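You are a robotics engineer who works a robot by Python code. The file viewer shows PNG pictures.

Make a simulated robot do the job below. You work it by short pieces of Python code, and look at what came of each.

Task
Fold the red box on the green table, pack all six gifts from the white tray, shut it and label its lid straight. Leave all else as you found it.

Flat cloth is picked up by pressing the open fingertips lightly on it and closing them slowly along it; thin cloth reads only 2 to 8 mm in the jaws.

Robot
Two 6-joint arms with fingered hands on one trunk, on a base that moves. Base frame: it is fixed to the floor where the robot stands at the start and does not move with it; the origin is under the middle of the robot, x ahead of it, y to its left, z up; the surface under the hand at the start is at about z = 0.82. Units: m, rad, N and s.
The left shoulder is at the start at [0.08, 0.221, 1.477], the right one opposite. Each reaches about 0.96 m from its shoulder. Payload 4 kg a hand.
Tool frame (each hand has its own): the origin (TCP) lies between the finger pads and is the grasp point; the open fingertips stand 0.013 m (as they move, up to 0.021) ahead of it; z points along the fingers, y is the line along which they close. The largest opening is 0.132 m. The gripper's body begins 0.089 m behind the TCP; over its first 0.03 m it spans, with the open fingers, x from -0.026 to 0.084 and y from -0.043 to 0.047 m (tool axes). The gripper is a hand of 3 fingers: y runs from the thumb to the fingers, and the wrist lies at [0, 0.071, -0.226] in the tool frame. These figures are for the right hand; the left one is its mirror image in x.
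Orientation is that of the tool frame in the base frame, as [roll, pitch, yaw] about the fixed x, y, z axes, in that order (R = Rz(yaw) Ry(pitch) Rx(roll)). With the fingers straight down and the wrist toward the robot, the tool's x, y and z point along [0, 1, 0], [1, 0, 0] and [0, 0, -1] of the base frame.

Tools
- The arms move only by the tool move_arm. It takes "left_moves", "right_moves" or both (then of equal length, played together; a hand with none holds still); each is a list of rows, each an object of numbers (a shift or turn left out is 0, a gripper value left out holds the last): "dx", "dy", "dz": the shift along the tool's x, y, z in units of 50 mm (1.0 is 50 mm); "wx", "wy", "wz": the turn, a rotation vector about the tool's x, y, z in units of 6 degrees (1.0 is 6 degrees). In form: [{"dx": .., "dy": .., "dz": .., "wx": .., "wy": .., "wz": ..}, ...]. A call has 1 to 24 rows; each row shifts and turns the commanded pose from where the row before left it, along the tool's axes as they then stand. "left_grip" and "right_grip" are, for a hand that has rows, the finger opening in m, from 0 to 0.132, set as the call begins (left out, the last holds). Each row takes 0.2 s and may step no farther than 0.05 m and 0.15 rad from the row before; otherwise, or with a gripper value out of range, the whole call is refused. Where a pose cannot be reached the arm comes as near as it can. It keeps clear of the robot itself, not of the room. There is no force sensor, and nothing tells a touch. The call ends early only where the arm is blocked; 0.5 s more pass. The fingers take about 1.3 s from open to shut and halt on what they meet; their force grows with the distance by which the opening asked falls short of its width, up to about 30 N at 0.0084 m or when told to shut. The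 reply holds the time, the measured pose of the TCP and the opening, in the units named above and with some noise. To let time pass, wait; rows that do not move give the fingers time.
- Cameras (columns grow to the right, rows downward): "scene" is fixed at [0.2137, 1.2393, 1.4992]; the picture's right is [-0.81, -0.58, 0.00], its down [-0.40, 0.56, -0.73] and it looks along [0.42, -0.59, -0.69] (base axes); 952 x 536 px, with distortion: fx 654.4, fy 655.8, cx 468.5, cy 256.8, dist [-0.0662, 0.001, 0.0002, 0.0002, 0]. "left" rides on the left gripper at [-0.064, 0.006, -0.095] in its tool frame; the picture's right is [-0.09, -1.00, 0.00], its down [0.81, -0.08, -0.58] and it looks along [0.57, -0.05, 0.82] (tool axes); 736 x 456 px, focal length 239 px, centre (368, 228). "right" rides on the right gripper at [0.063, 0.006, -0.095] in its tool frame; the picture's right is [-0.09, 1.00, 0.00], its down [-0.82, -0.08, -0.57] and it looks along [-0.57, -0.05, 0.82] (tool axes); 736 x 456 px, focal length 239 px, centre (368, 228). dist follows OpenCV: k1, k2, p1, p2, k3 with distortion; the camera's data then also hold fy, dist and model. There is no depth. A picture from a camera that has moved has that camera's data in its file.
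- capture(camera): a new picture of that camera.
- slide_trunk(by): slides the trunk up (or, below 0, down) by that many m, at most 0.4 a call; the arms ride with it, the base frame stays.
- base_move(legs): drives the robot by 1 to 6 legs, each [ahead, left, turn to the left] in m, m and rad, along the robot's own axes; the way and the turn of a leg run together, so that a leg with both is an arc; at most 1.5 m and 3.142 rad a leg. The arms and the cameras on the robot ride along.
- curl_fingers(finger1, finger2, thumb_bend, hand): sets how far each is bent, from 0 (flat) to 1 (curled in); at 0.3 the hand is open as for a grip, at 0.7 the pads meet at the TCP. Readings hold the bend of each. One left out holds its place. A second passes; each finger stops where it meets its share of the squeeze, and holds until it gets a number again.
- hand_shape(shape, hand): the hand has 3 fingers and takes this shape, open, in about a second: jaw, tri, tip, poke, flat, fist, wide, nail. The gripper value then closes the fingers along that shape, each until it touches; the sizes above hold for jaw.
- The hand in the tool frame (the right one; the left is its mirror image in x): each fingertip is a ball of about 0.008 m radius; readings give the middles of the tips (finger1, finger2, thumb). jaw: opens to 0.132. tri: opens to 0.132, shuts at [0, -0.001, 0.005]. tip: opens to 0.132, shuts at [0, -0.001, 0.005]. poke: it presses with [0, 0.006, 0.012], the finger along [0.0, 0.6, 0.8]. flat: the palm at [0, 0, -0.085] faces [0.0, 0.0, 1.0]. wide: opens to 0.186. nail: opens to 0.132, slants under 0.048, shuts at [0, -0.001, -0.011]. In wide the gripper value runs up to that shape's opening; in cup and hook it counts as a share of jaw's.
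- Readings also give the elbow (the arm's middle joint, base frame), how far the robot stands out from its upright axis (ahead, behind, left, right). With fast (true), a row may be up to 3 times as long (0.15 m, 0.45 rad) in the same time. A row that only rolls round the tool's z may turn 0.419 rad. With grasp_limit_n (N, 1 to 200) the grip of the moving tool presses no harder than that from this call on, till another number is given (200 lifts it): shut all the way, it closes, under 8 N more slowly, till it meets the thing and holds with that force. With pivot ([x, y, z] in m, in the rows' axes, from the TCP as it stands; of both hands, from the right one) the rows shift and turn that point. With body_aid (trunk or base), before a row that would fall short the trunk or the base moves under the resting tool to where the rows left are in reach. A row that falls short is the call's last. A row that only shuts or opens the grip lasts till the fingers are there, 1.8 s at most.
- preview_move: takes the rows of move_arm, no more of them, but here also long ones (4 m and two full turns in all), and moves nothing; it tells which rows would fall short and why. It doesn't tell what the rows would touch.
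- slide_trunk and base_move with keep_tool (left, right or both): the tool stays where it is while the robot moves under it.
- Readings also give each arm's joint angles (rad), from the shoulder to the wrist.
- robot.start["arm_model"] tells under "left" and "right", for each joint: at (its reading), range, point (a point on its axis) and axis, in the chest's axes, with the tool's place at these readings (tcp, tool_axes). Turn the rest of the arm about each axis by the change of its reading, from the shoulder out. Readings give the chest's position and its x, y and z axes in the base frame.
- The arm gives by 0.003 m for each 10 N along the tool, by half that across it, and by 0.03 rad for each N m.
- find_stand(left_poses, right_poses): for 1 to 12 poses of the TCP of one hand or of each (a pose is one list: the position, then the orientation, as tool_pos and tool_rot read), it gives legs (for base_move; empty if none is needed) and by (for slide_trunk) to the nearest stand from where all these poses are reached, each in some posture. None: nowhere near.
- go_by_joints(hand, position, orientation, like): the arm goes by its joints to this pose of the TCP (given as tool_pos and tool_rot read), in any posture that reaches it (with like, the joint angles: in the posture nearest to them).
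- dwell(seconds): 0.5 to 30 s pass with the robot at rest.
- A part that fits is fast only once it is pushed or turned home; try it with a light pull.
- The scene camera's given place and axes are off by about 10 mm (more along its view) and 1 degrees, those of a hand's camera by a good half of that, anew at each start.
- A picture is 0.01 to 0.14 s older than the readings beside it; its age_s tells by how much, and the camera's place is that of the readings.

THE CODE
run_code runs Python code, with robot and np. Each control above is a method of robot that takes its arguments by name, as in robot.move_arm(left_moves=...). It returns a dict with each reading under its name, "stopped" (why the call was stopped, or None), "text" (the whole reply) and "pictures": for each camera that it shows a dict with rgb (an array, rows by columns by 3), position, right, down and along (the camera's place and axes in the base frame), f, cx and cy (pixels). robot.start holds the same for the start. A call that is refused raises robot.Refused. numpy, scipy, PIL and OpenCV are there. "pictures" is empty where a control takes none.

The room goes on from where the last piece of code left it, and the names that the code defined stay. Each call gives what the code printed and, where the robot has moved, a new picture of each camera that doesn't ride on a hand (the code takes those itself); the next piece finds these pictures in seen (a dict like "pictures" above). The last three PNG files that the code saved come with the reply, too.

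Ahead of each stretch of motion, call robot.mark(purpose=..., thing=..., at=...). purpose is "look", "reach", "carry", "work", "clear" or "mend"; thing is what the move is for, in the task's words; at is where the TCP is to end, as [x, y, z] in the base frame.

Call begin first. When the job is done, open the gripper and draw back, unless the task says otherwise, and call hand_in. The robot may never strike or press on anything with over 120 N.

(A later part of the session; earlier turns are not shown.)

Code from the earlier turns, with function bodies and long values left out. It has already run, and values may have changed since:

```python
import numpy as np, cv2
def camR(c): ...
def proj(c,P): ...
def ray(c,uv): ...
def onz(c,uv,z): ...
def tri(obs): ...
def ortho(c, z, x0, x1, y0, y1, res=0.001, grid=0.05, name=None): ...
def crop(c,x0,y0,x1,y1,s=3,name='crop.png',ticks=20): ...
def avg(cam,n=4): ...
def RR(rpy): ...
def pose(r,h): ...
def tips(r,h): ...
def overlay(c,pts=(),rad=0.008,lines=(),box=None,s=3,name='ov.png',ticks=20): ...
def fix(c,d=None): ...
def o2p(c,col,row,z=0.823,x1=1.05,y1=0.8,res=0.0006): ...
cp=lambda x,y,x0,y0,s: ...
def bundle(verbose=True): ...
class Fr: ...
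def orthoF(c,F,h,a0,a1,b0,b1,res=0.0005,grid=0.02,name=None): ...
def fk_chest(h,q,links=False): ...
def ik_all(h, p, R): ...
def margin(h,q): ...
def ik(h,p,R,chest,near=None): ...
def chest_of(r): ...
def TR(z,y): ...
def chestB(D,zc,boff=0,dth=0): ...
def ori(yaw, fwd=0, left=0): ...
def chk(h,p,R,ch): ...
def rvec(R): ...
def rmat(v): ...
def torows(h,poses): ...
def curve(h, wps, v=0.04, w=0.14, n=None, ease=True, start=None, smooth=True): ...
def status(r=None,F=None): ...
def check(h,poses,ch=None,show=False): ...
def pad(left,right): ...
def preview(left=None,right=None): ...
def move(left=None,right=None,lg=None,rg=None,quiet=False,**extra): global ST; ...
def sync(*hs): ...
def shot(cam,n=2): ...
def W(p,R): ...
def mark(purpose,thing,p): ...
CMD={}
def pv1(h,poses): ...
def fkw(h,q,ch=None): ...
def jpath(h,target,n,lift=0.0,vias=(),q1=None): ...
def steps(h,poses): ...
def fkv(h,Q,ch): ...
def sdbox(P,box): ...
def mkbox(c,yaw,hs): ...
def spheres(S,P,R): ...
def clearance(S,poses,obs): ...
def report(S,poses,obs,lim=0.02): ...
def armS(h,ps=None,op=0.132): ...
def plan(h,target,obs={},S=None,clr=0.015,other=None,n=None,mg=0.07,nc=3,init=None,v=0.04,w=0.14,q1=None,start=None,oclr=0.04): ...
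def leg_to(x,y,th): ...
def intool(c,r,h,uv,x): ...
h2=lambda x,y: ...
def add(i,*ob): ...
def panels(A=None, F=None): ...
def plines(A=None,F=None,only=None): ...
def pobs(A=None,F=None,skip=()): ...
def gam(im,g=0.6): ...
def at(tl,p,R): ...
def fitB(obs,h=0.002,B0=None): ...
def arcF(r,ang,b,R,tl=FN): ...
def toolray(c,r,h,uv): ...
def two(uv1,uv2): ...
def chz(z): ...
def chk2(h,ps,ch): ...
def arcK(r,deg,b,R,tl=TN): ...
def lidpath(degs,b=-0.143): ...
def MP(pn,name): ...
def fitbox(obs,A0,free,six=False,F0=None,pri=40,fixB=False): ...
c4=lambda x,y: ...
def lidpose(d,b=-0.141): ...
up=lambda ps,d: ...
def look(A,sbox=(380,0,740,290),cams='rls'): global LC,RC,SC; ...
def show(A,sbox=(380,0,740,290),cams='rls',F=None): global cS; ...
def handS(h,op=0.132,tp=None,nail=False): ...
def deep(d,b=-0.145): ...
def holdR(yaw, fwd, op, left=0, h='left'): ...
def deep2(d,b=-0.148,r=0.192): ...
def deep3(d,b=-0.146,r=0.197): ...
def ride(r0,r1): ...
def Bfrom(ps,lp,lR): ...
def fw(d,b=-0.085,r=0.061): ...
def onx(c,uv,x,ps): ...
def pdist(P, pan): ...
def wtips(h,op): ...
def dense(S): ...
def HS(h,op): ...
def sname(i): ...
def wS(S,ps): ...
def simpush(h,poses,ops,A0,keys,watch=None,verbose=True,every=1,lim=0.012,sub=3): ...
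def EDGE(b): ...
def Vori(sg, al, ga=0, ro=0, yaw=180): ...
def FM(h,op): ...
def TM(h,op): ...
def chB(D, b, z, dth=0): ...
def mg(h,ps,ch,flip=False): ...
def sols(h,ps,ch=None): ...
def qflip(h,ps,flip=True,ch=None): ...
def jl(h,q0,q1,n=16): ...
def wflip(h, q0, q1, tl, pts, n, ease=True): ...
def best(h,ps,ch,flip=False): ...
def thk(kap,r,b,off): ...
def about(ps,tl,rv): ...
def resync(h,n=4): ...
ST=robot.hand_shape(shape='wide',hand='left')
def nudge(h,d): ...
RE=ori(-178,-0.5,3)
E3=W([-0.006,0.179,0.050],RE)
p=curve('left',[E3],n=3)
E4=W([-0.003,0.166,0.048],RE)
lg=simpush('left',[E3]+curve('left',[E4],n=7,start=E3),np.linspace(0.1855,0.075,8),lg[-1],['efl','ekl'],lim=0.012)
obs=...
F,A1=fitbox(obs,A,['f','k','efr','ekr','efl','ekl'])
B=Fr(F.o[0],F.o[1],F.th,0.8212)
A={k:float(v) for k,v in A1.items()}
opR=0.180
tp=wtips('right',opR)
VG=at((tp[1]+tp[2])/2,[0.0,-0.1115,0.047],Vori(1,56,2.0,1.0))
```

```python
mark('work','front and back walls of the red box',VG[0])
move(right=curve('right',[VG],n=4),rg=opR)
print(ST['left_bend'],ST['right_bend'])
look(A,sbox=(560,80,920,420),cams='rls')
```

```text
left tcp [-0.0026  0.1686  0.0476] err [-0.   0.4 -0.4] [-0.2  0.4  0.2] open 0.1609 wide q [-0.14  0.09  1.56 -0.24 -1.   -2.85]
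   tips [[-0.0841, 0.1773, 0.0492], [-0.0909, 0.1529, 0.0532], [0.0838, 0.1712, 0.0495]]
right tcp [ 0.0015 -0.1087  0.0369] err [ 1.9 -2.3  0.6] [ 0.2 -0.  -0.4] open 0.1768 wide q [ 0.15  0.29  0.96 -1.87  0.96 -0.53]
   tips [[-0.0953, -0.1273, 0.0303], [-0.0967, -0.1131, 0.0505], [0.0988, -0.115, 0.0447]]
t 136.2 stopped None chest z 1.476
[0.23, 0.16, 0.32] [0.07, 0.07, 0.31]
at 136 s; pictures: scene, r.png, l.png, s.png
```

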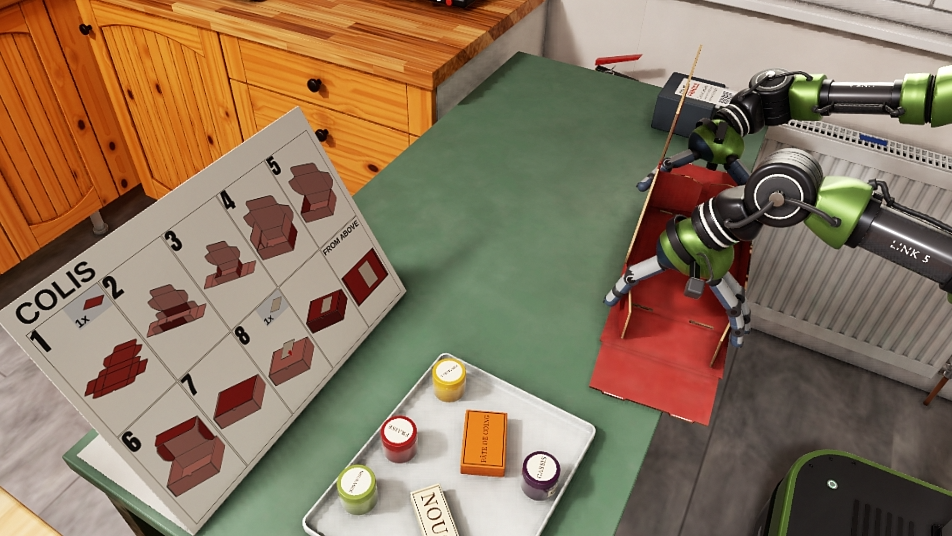

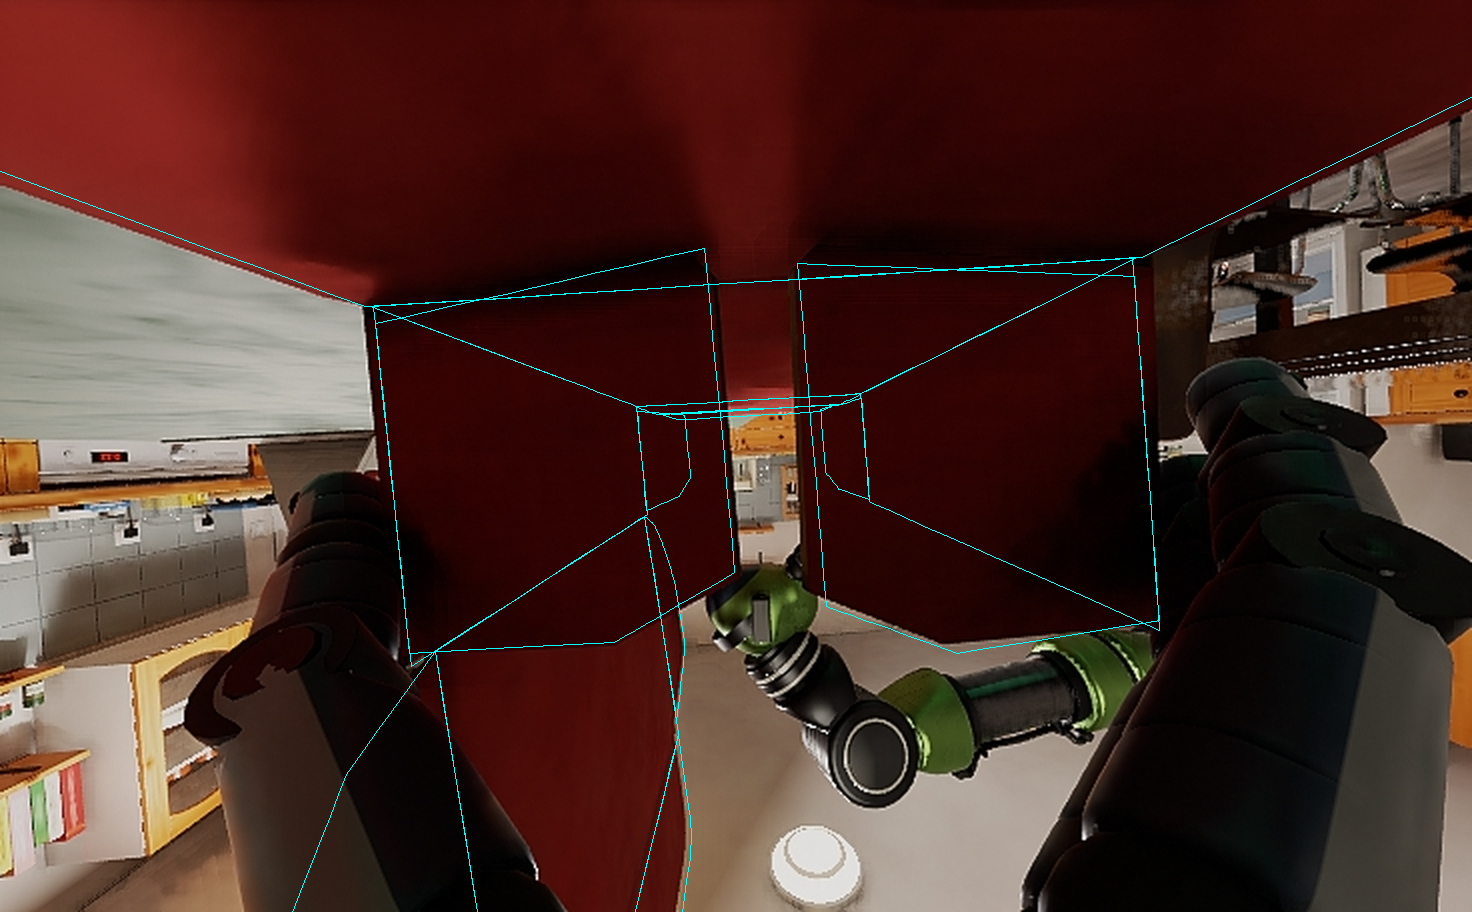

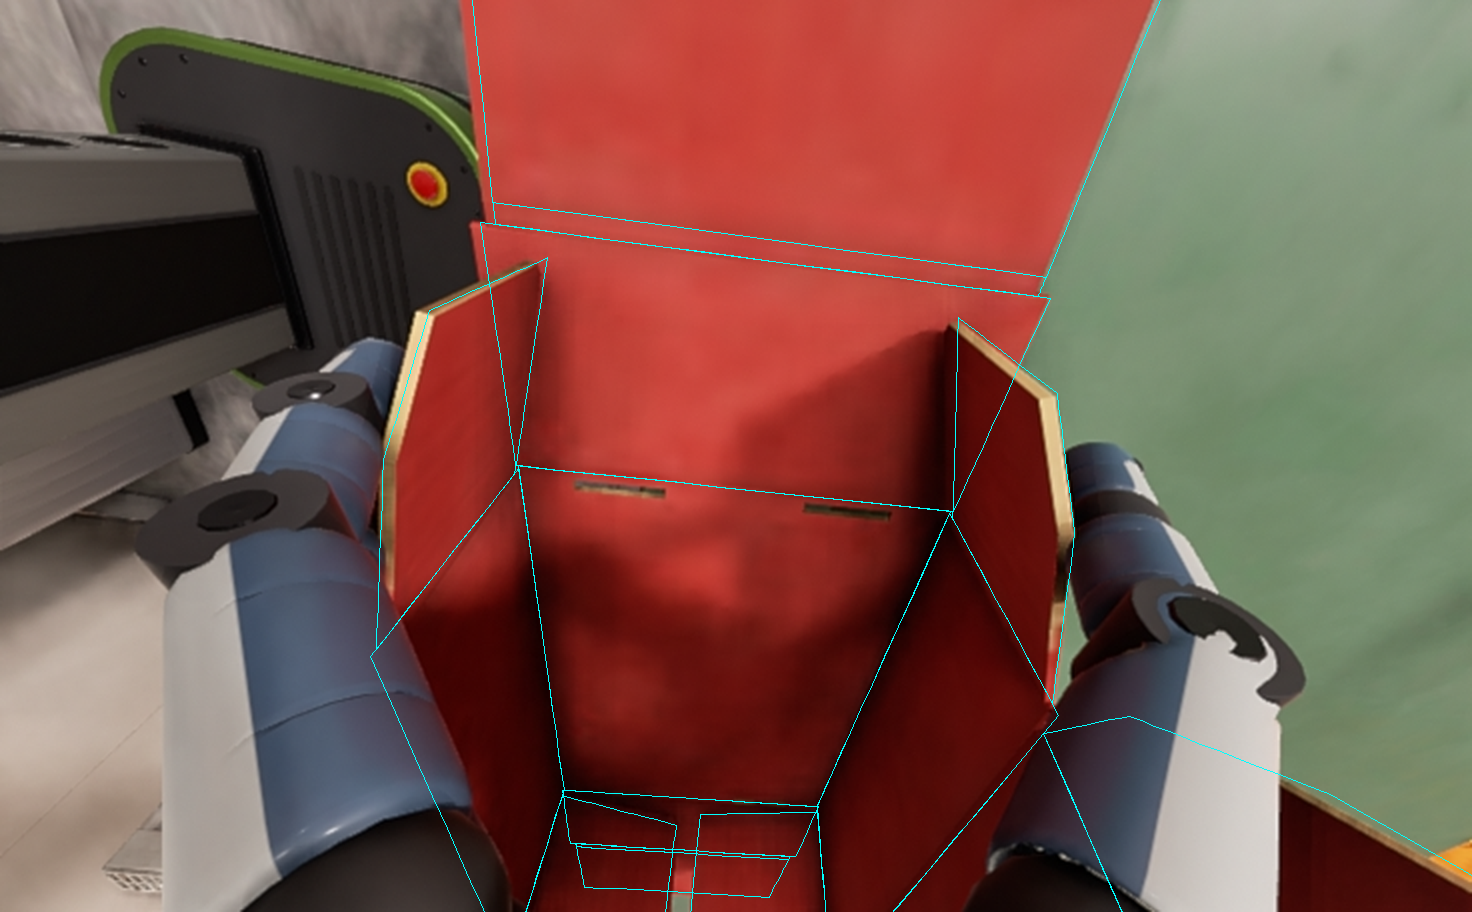

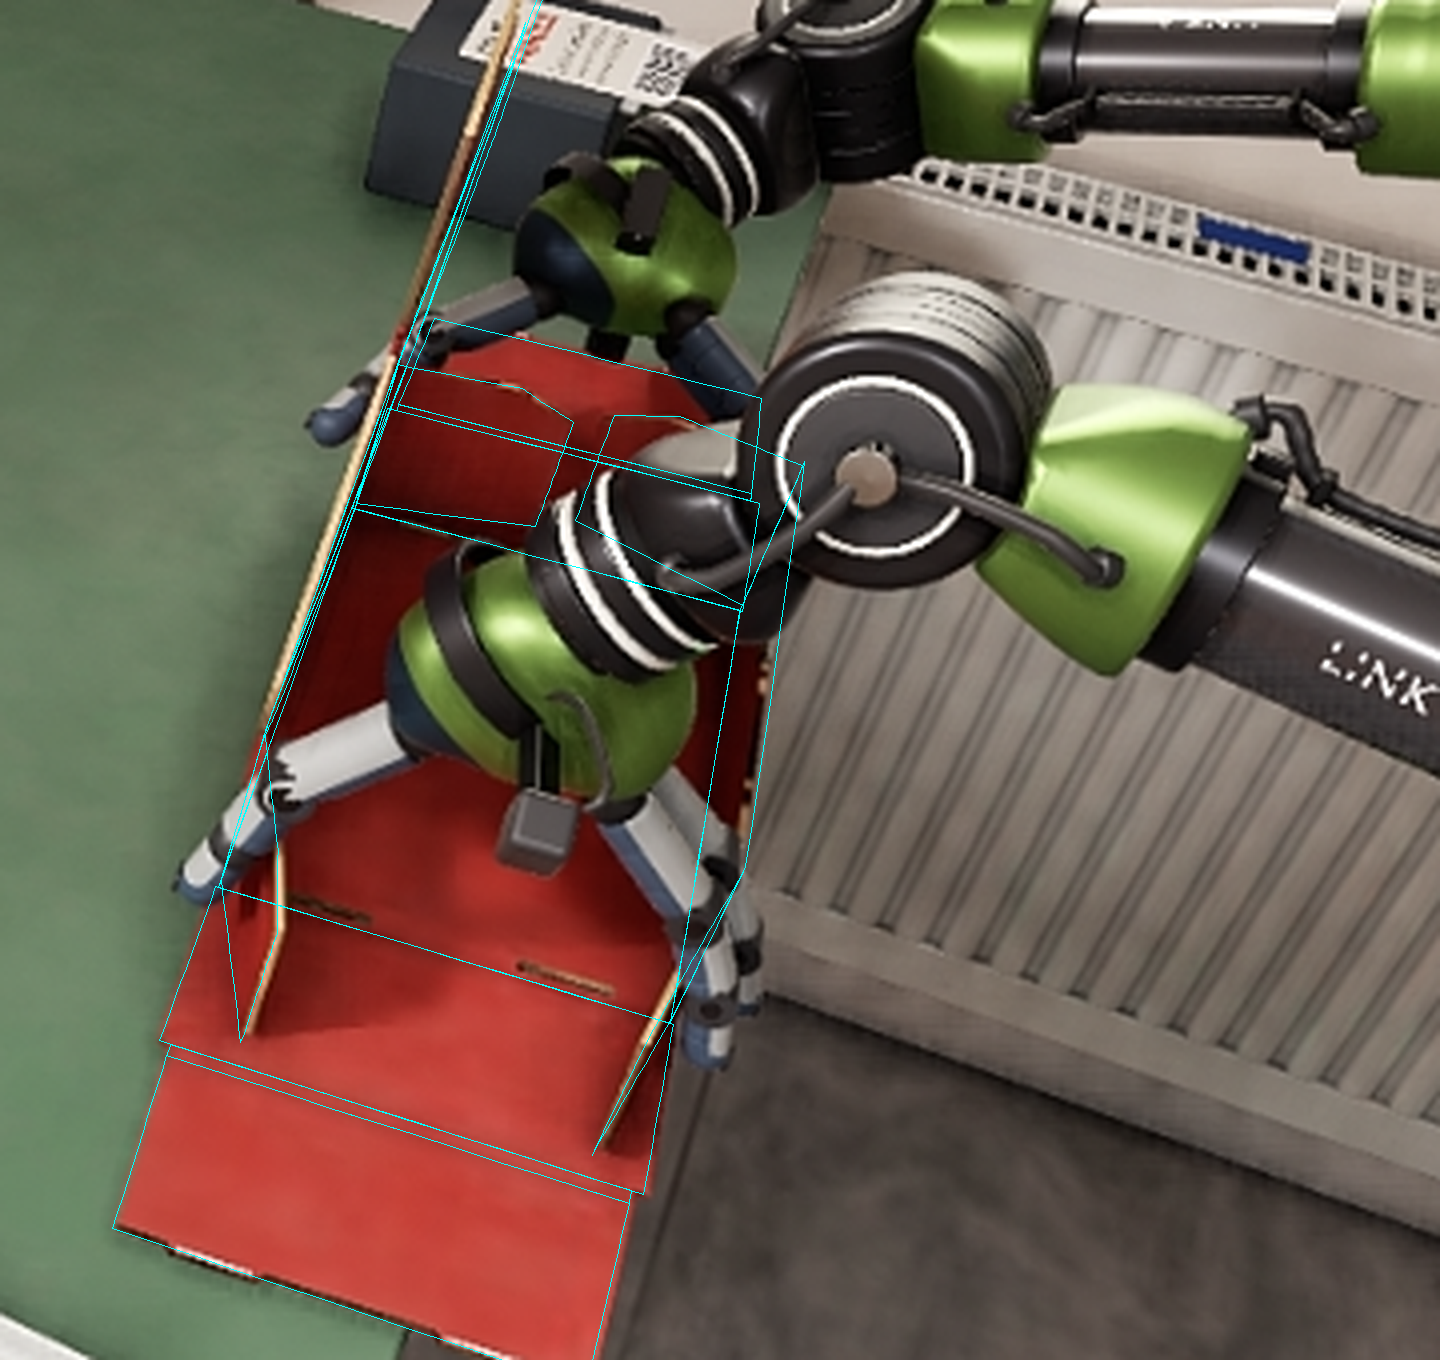

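```python
mark('work','left ears of the red box',CMD['left'][0])
ST=robot.curl_fingers(finger1=0.46,finger2=0.42,thumb_bend=0.46,hand='left')
status(); print(ST['left_bend'],ST['right_bend'])
A.update(efl=45,ekl=45,k=89,f=89)
look(A,sbox=(560,80,920,420),cams='ls')
```

```text
left tcp [-0.0026  0.1701  0.0477] err [-0.   2.  -0.3] [-0.1  0.4  0.2] open 0.1119 fingers q [-0.14  0.09  1.56 -0.23 -1.   -2.85]
   tips [[-0.0674, 0.1802, 0.0436], [-0.0858, 0.1556, 0.0486], [0.0595, 0.1725, 0.0416]]
right tcp [ 0.0011 -0.1046  0.0366] err [1.6 1.8 0.3] [-0.   0.1 -0.3] open 0.1812 wide q [ 0.14  0.29  0.96 -1.87  0.96 -0.53]
   tips [[-0.0956, -0.1234, 0.0303], [-0.0982, -0.1101, 0.0508], [0.1019, -0.1131, 0.0457]]
t 137.6 stopped None chest z 1.476
[0.35, 0.2, 0.37] [0.07, 0.05, 0.24]
at 138 s; pictures: scene, l.png, s.png
```

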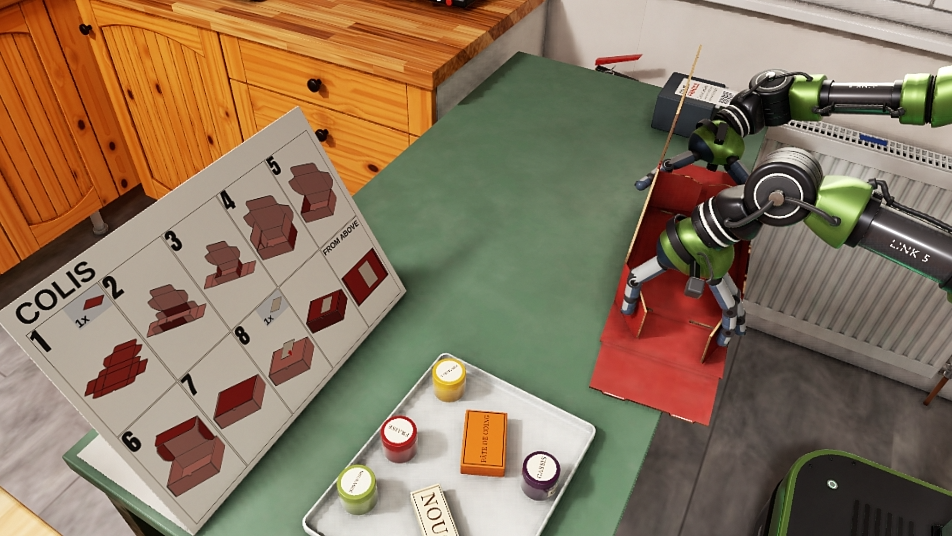

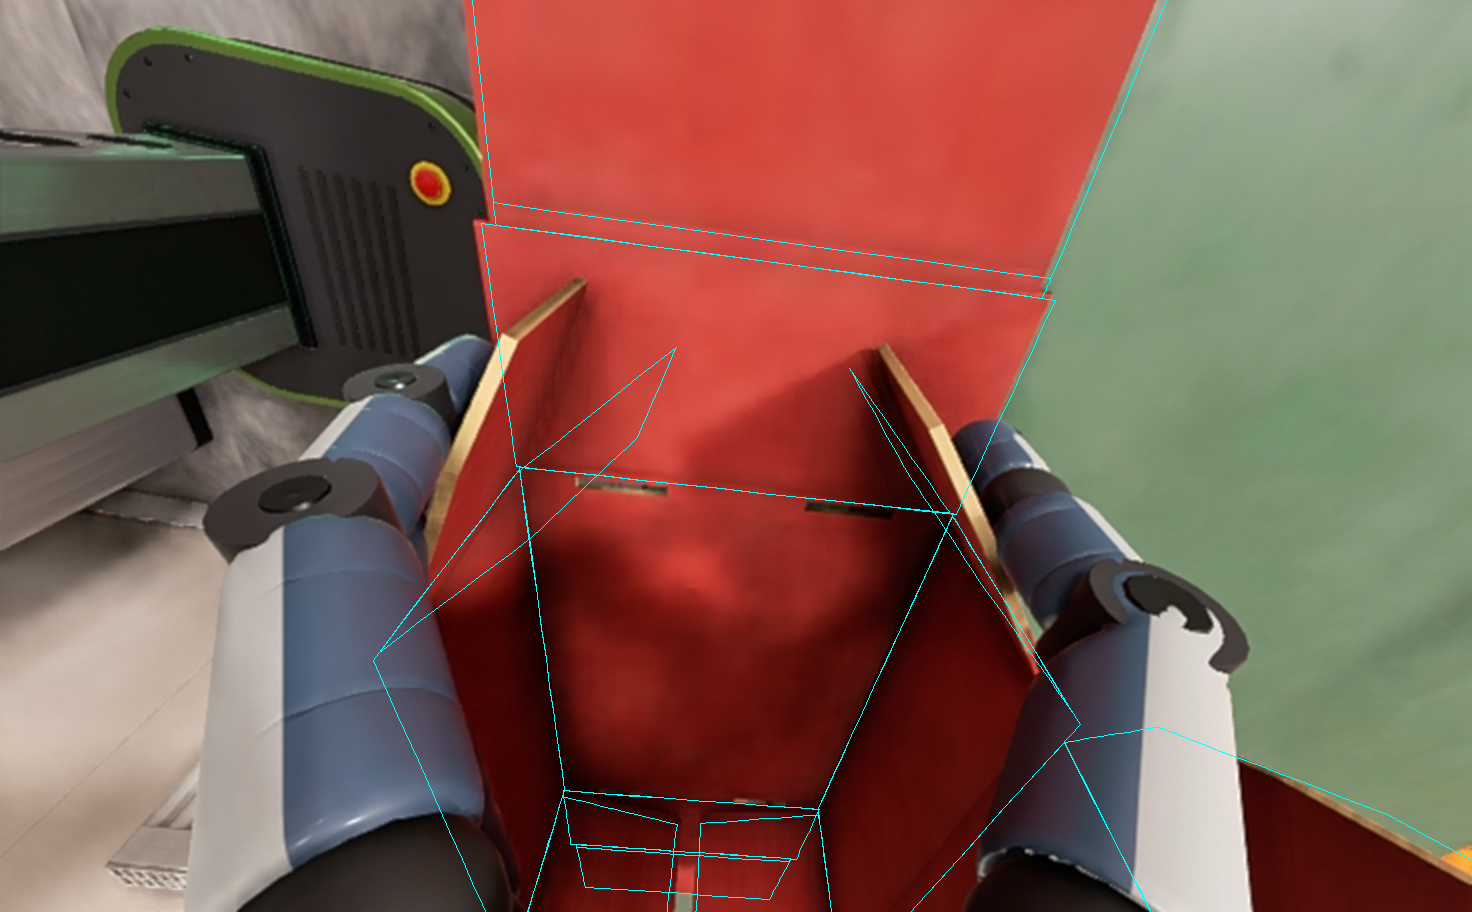

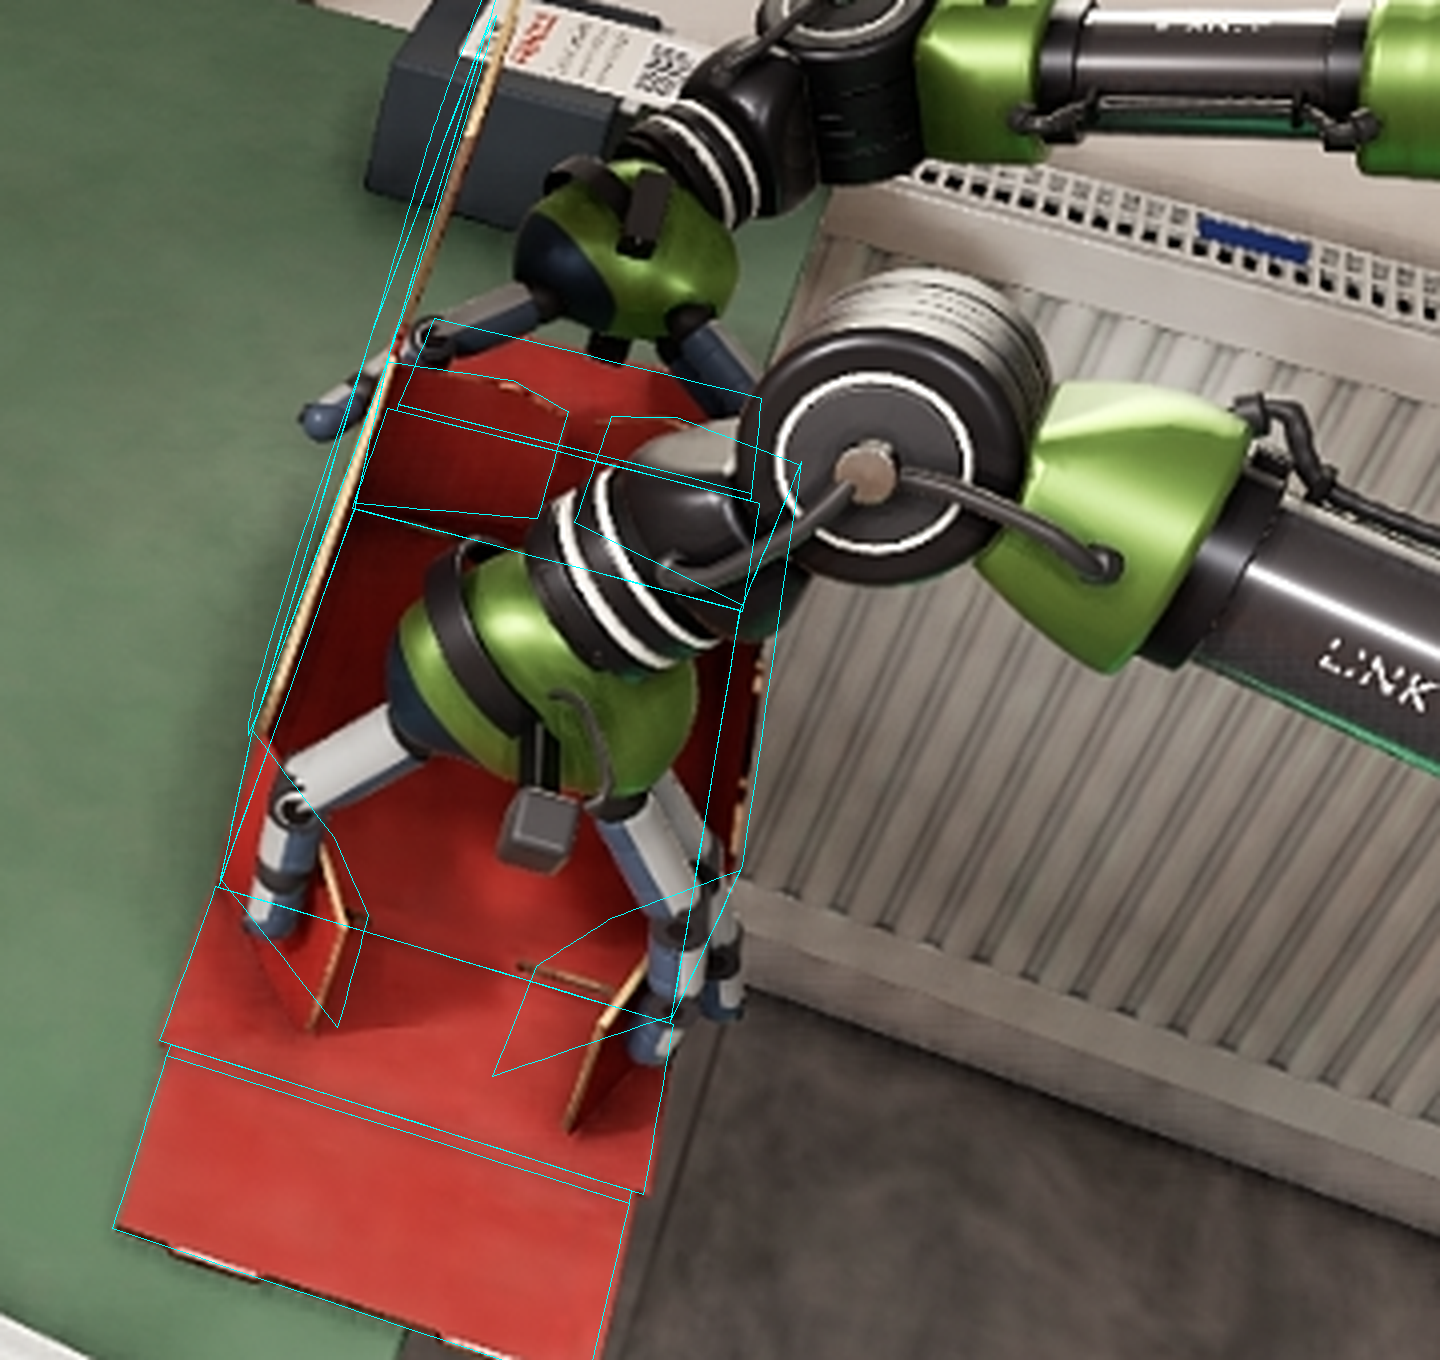

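```python
E5=W([-0.002,0.158,0.052],RE)
mark('work','left ears of the red box',E5[0])
move(left=curve('left',[E5],n=6))
print(ST['left_bend'],ST['right_bend'])
A.update(efl=55,ekl=55,k=91,f=90)
look(A,sbox=(560,80,920,420),cams='ls')
```

```text
left tcp [-0.002   0.1598  0.0486] err [ 0.   1.8 -3.4] [ 0.   0.4 -0.3] open 0.111 fingers q [-0.16  0.09  1.56 -0.25 -1.   -2.83]
   tips [[-0.0668, 0.1702, 0.0444], [-0.0819, 0.1459, 0.0466], [0.0584, 0.1613, 0.0431]]
right tcp [ 0.0013 -0.1085  0.0365] err [ 1.8 -2.   0.2] [ 0.2  0.1 -0.5] open 0.178 wide q [ 0.15  0.29  0.96 -1.87  0.96 -0.53]
   tips [[-0.0955, -0.1268, 0.0301], [-0.0974, -0.1118, 0.0499], [0.099, -0.1152, 0.044]]
t 139.4 stopped None chest z 1.4759
[0.36, 0.23, 0.38] [0.07, 0.07, 0.3]
at 139 s; pictures: scene, l.png, s.png
```

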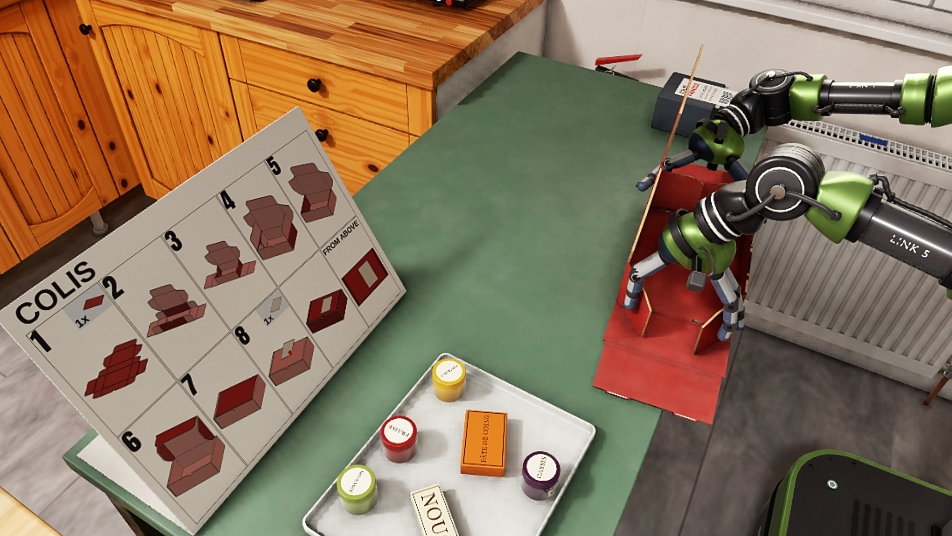

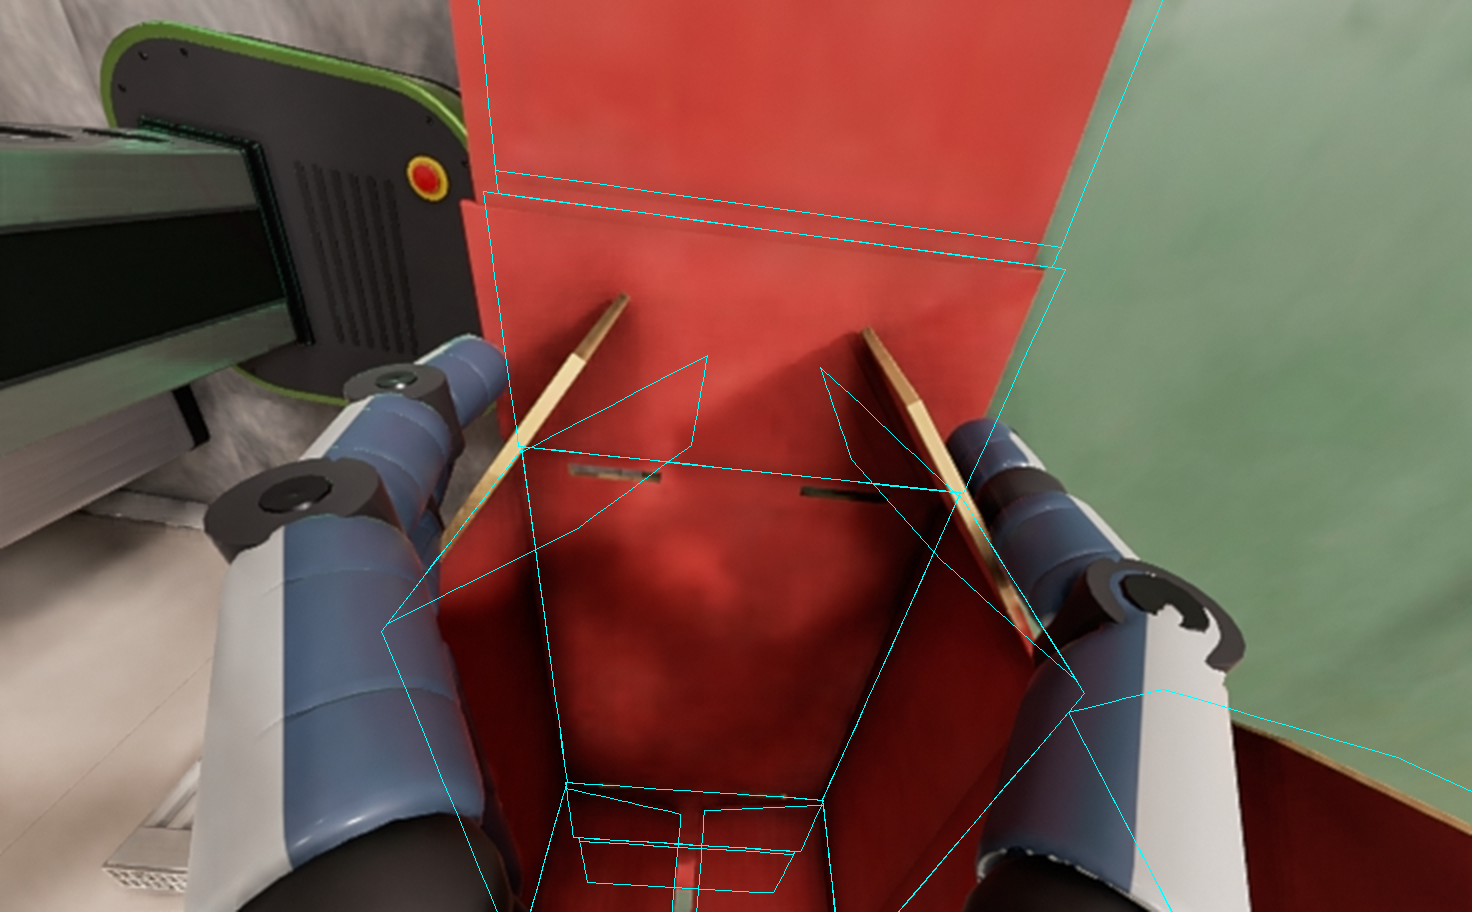

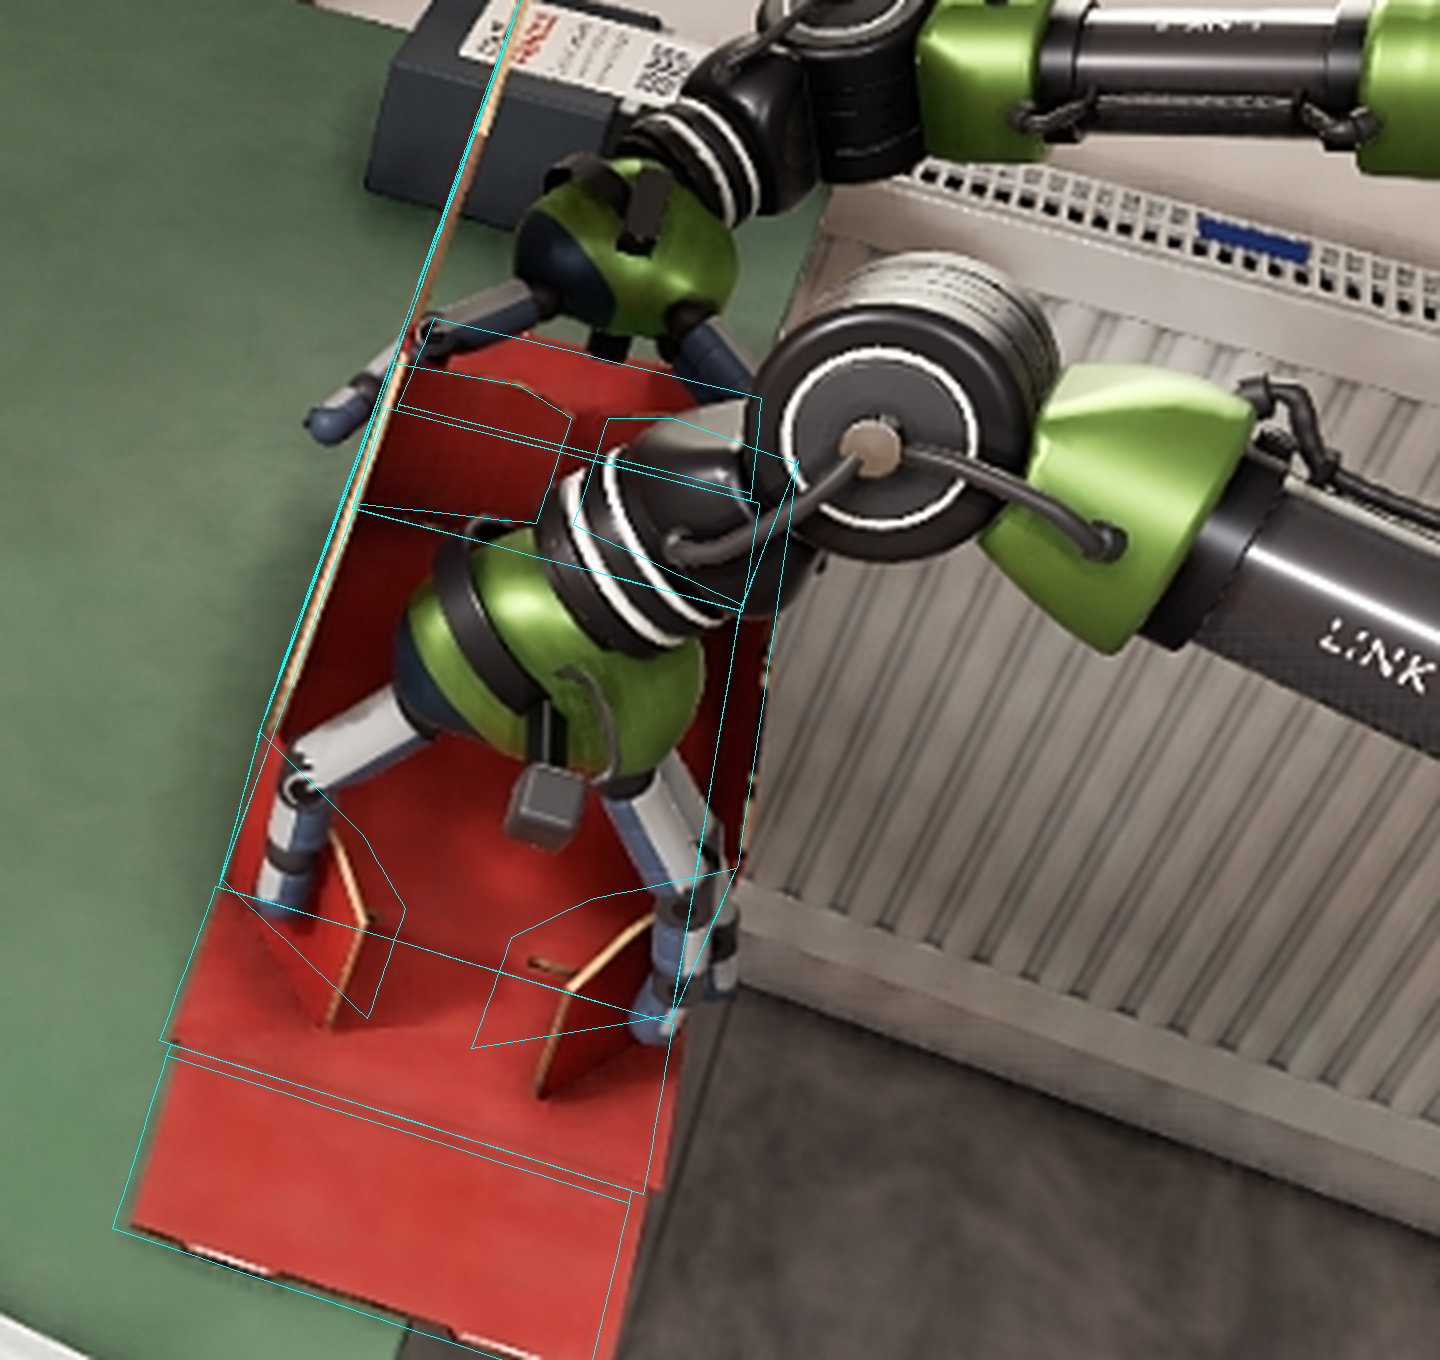

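```python
mark('work','left ears of the red box',CMD['left'][0])
ST=robot.curl_fingers(finger1=0.52,finger2=0.46,thumb_bend=0.50,hand='left')
status(); print(ST['left_bend'],ST['right_bend'])
look(None,sbox=(560,80,920,420),cams='ls')
```

```text
left tcp [-0.0027  0.1595  0.0486] err [-0.7  1.5 -3.4] [-0.   0.2  0.2] open 0.0676 fingers q [-0.16  0.1   1.56 -0.26 -1.01 -2.81]
   tips [[-0.0415, 0.1702, 0.0445], [-0.0776, 0.1439, 0.0459], [0.0407, 0.1625, 0.0444]]
right tcp [-0.0007 -0.1068  0.0355] err [-0.2 -0.4 -0.8] [ 0.   0.1 -0.2] open 0.1787 wide q [ 0.14  0.29  0.96 -1.87  0.96 -0.53]
   tips [[-0.0974, -0.1257, 0.0291], [-0.0994, -0.1106, 0.0489], [0.0984, -0.1135, 0.0434]]
t 141.2 stopped None chest z 1.4759
[0.52, 0.3, 0.48] [0.07, 0.07, 0.28]
at 141 s; pictures: scene, l.png, s.png
```

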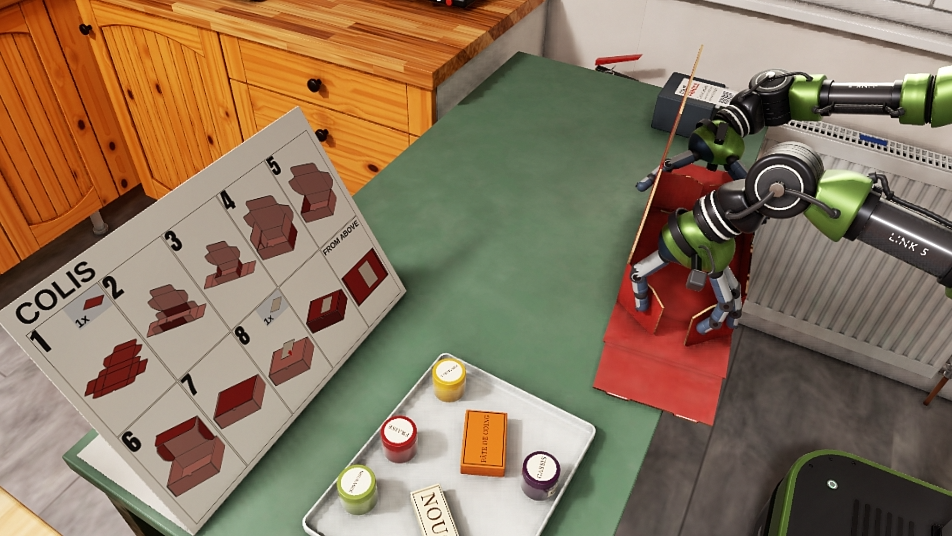

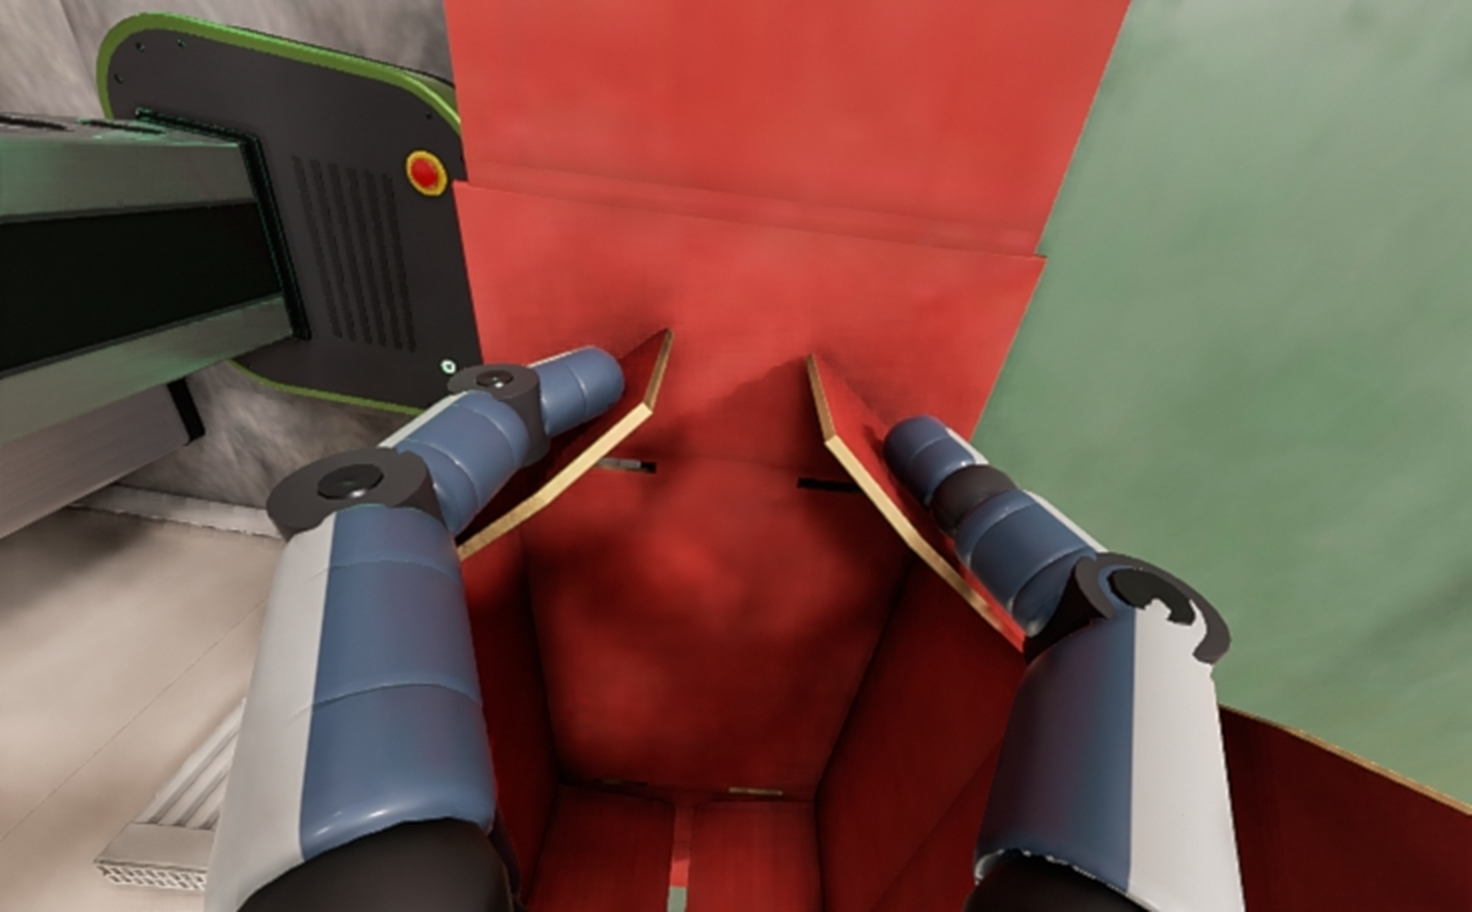

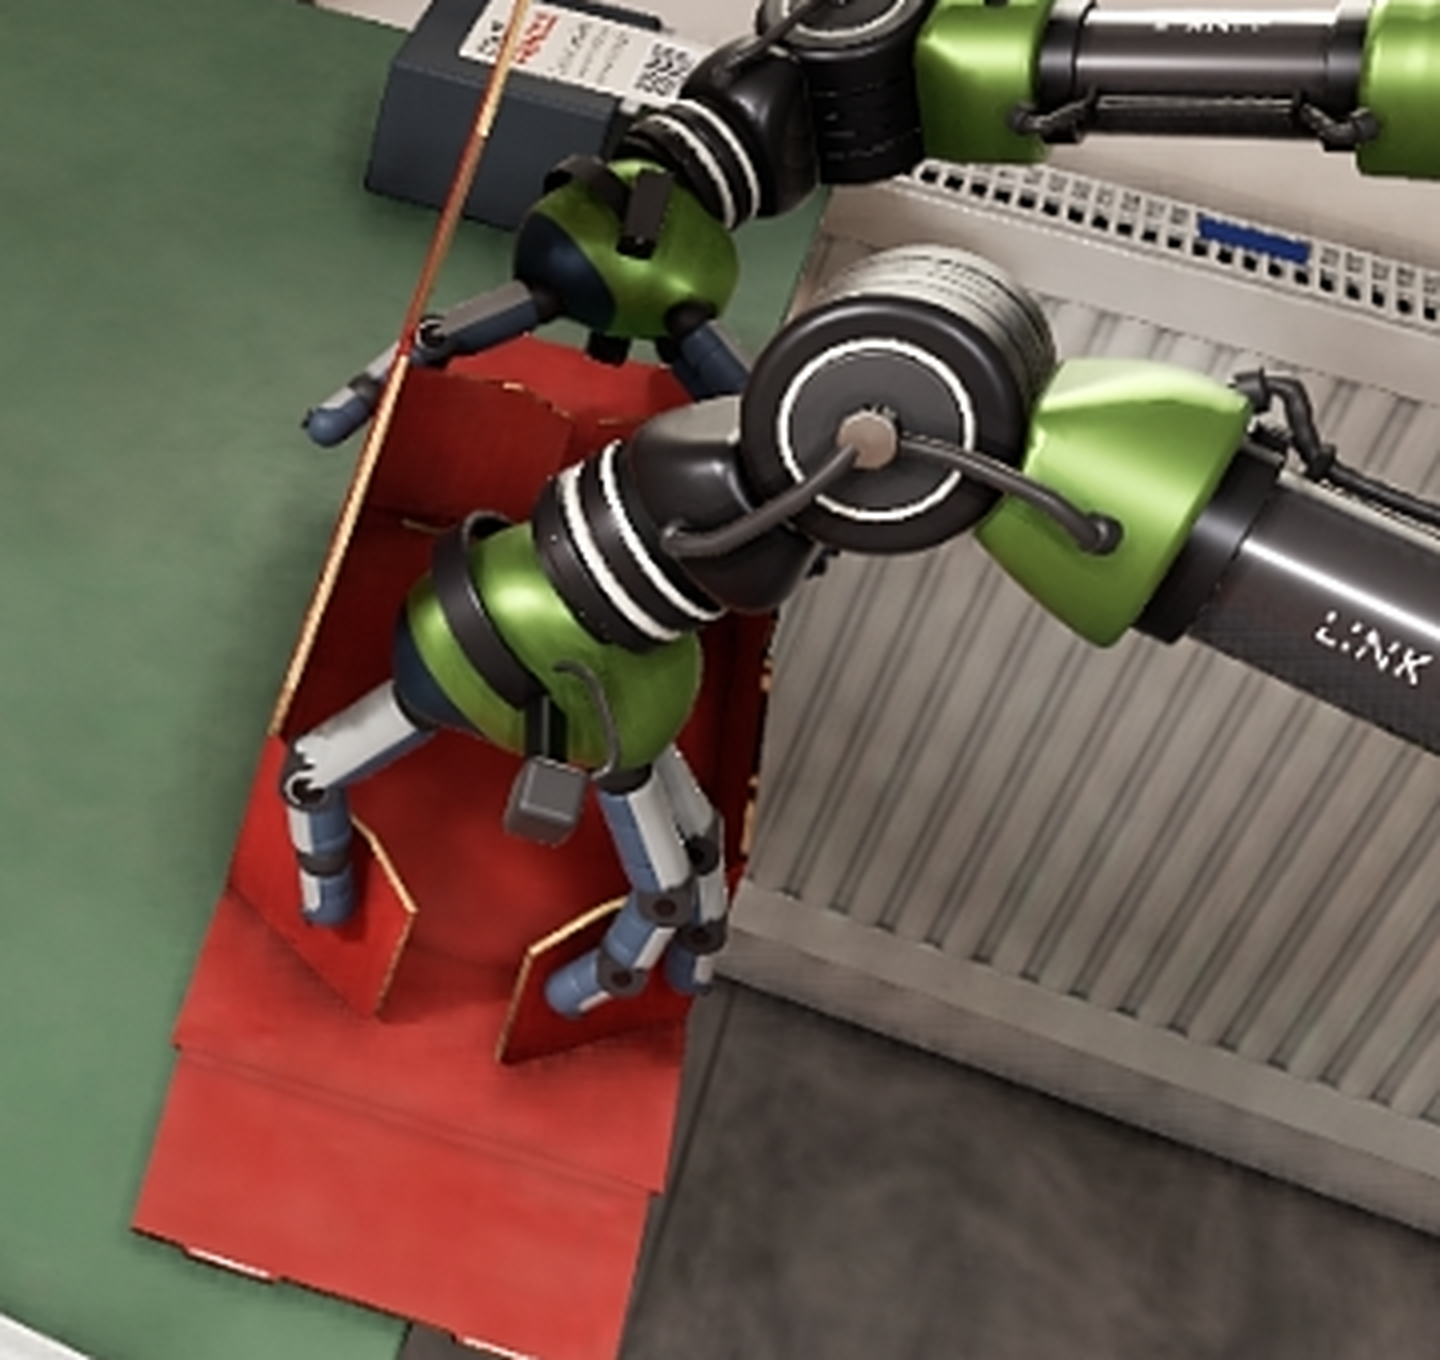

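```python
mark('work','left ears of the red box',CMD['left'][0])
ST=robot.curl_fingers(finger2=0.52,hand='left')
status(); print(ST['left_bend'],ST['right_bend'])
look(None,sbox=(560,80,920,420),cams='ls')
```

```text
left tcp [-0.0026  0.1595  0.0488] err [-0.6  1.5 -3.2] [-0.   0.2  0.2] open 0.0589 fingers q [-0.16  0.1   1.56 -0.26 -1.01 -2.81]
   tips [[-0.0404, 0.1706, 0.0443], [-0.0723, 0.1451, 0.045], [0.0331, 0.1611, 0.0474]]
right tcp [-0.0004 -0.1071  0.0357] err [ 0.1 -0.6 -0.6] [ 0.   0.1 -0.2] open 0.1793 wide q [ 0.14  0.29  0.96 -1.87  0.96 -0.53]
   tips [[-0.0933, -0.1225, 0.028], [-0.0996, -0.1118, 0.0497], [0.0987, -0.1137, 0.0436]]
t 142.5 stopped None chest z 1.4759
[0.52, 0.32, 0.5] [0.1, 0.06, 0.28]
at 142 s; pictures: scene, l.png, s.png
```

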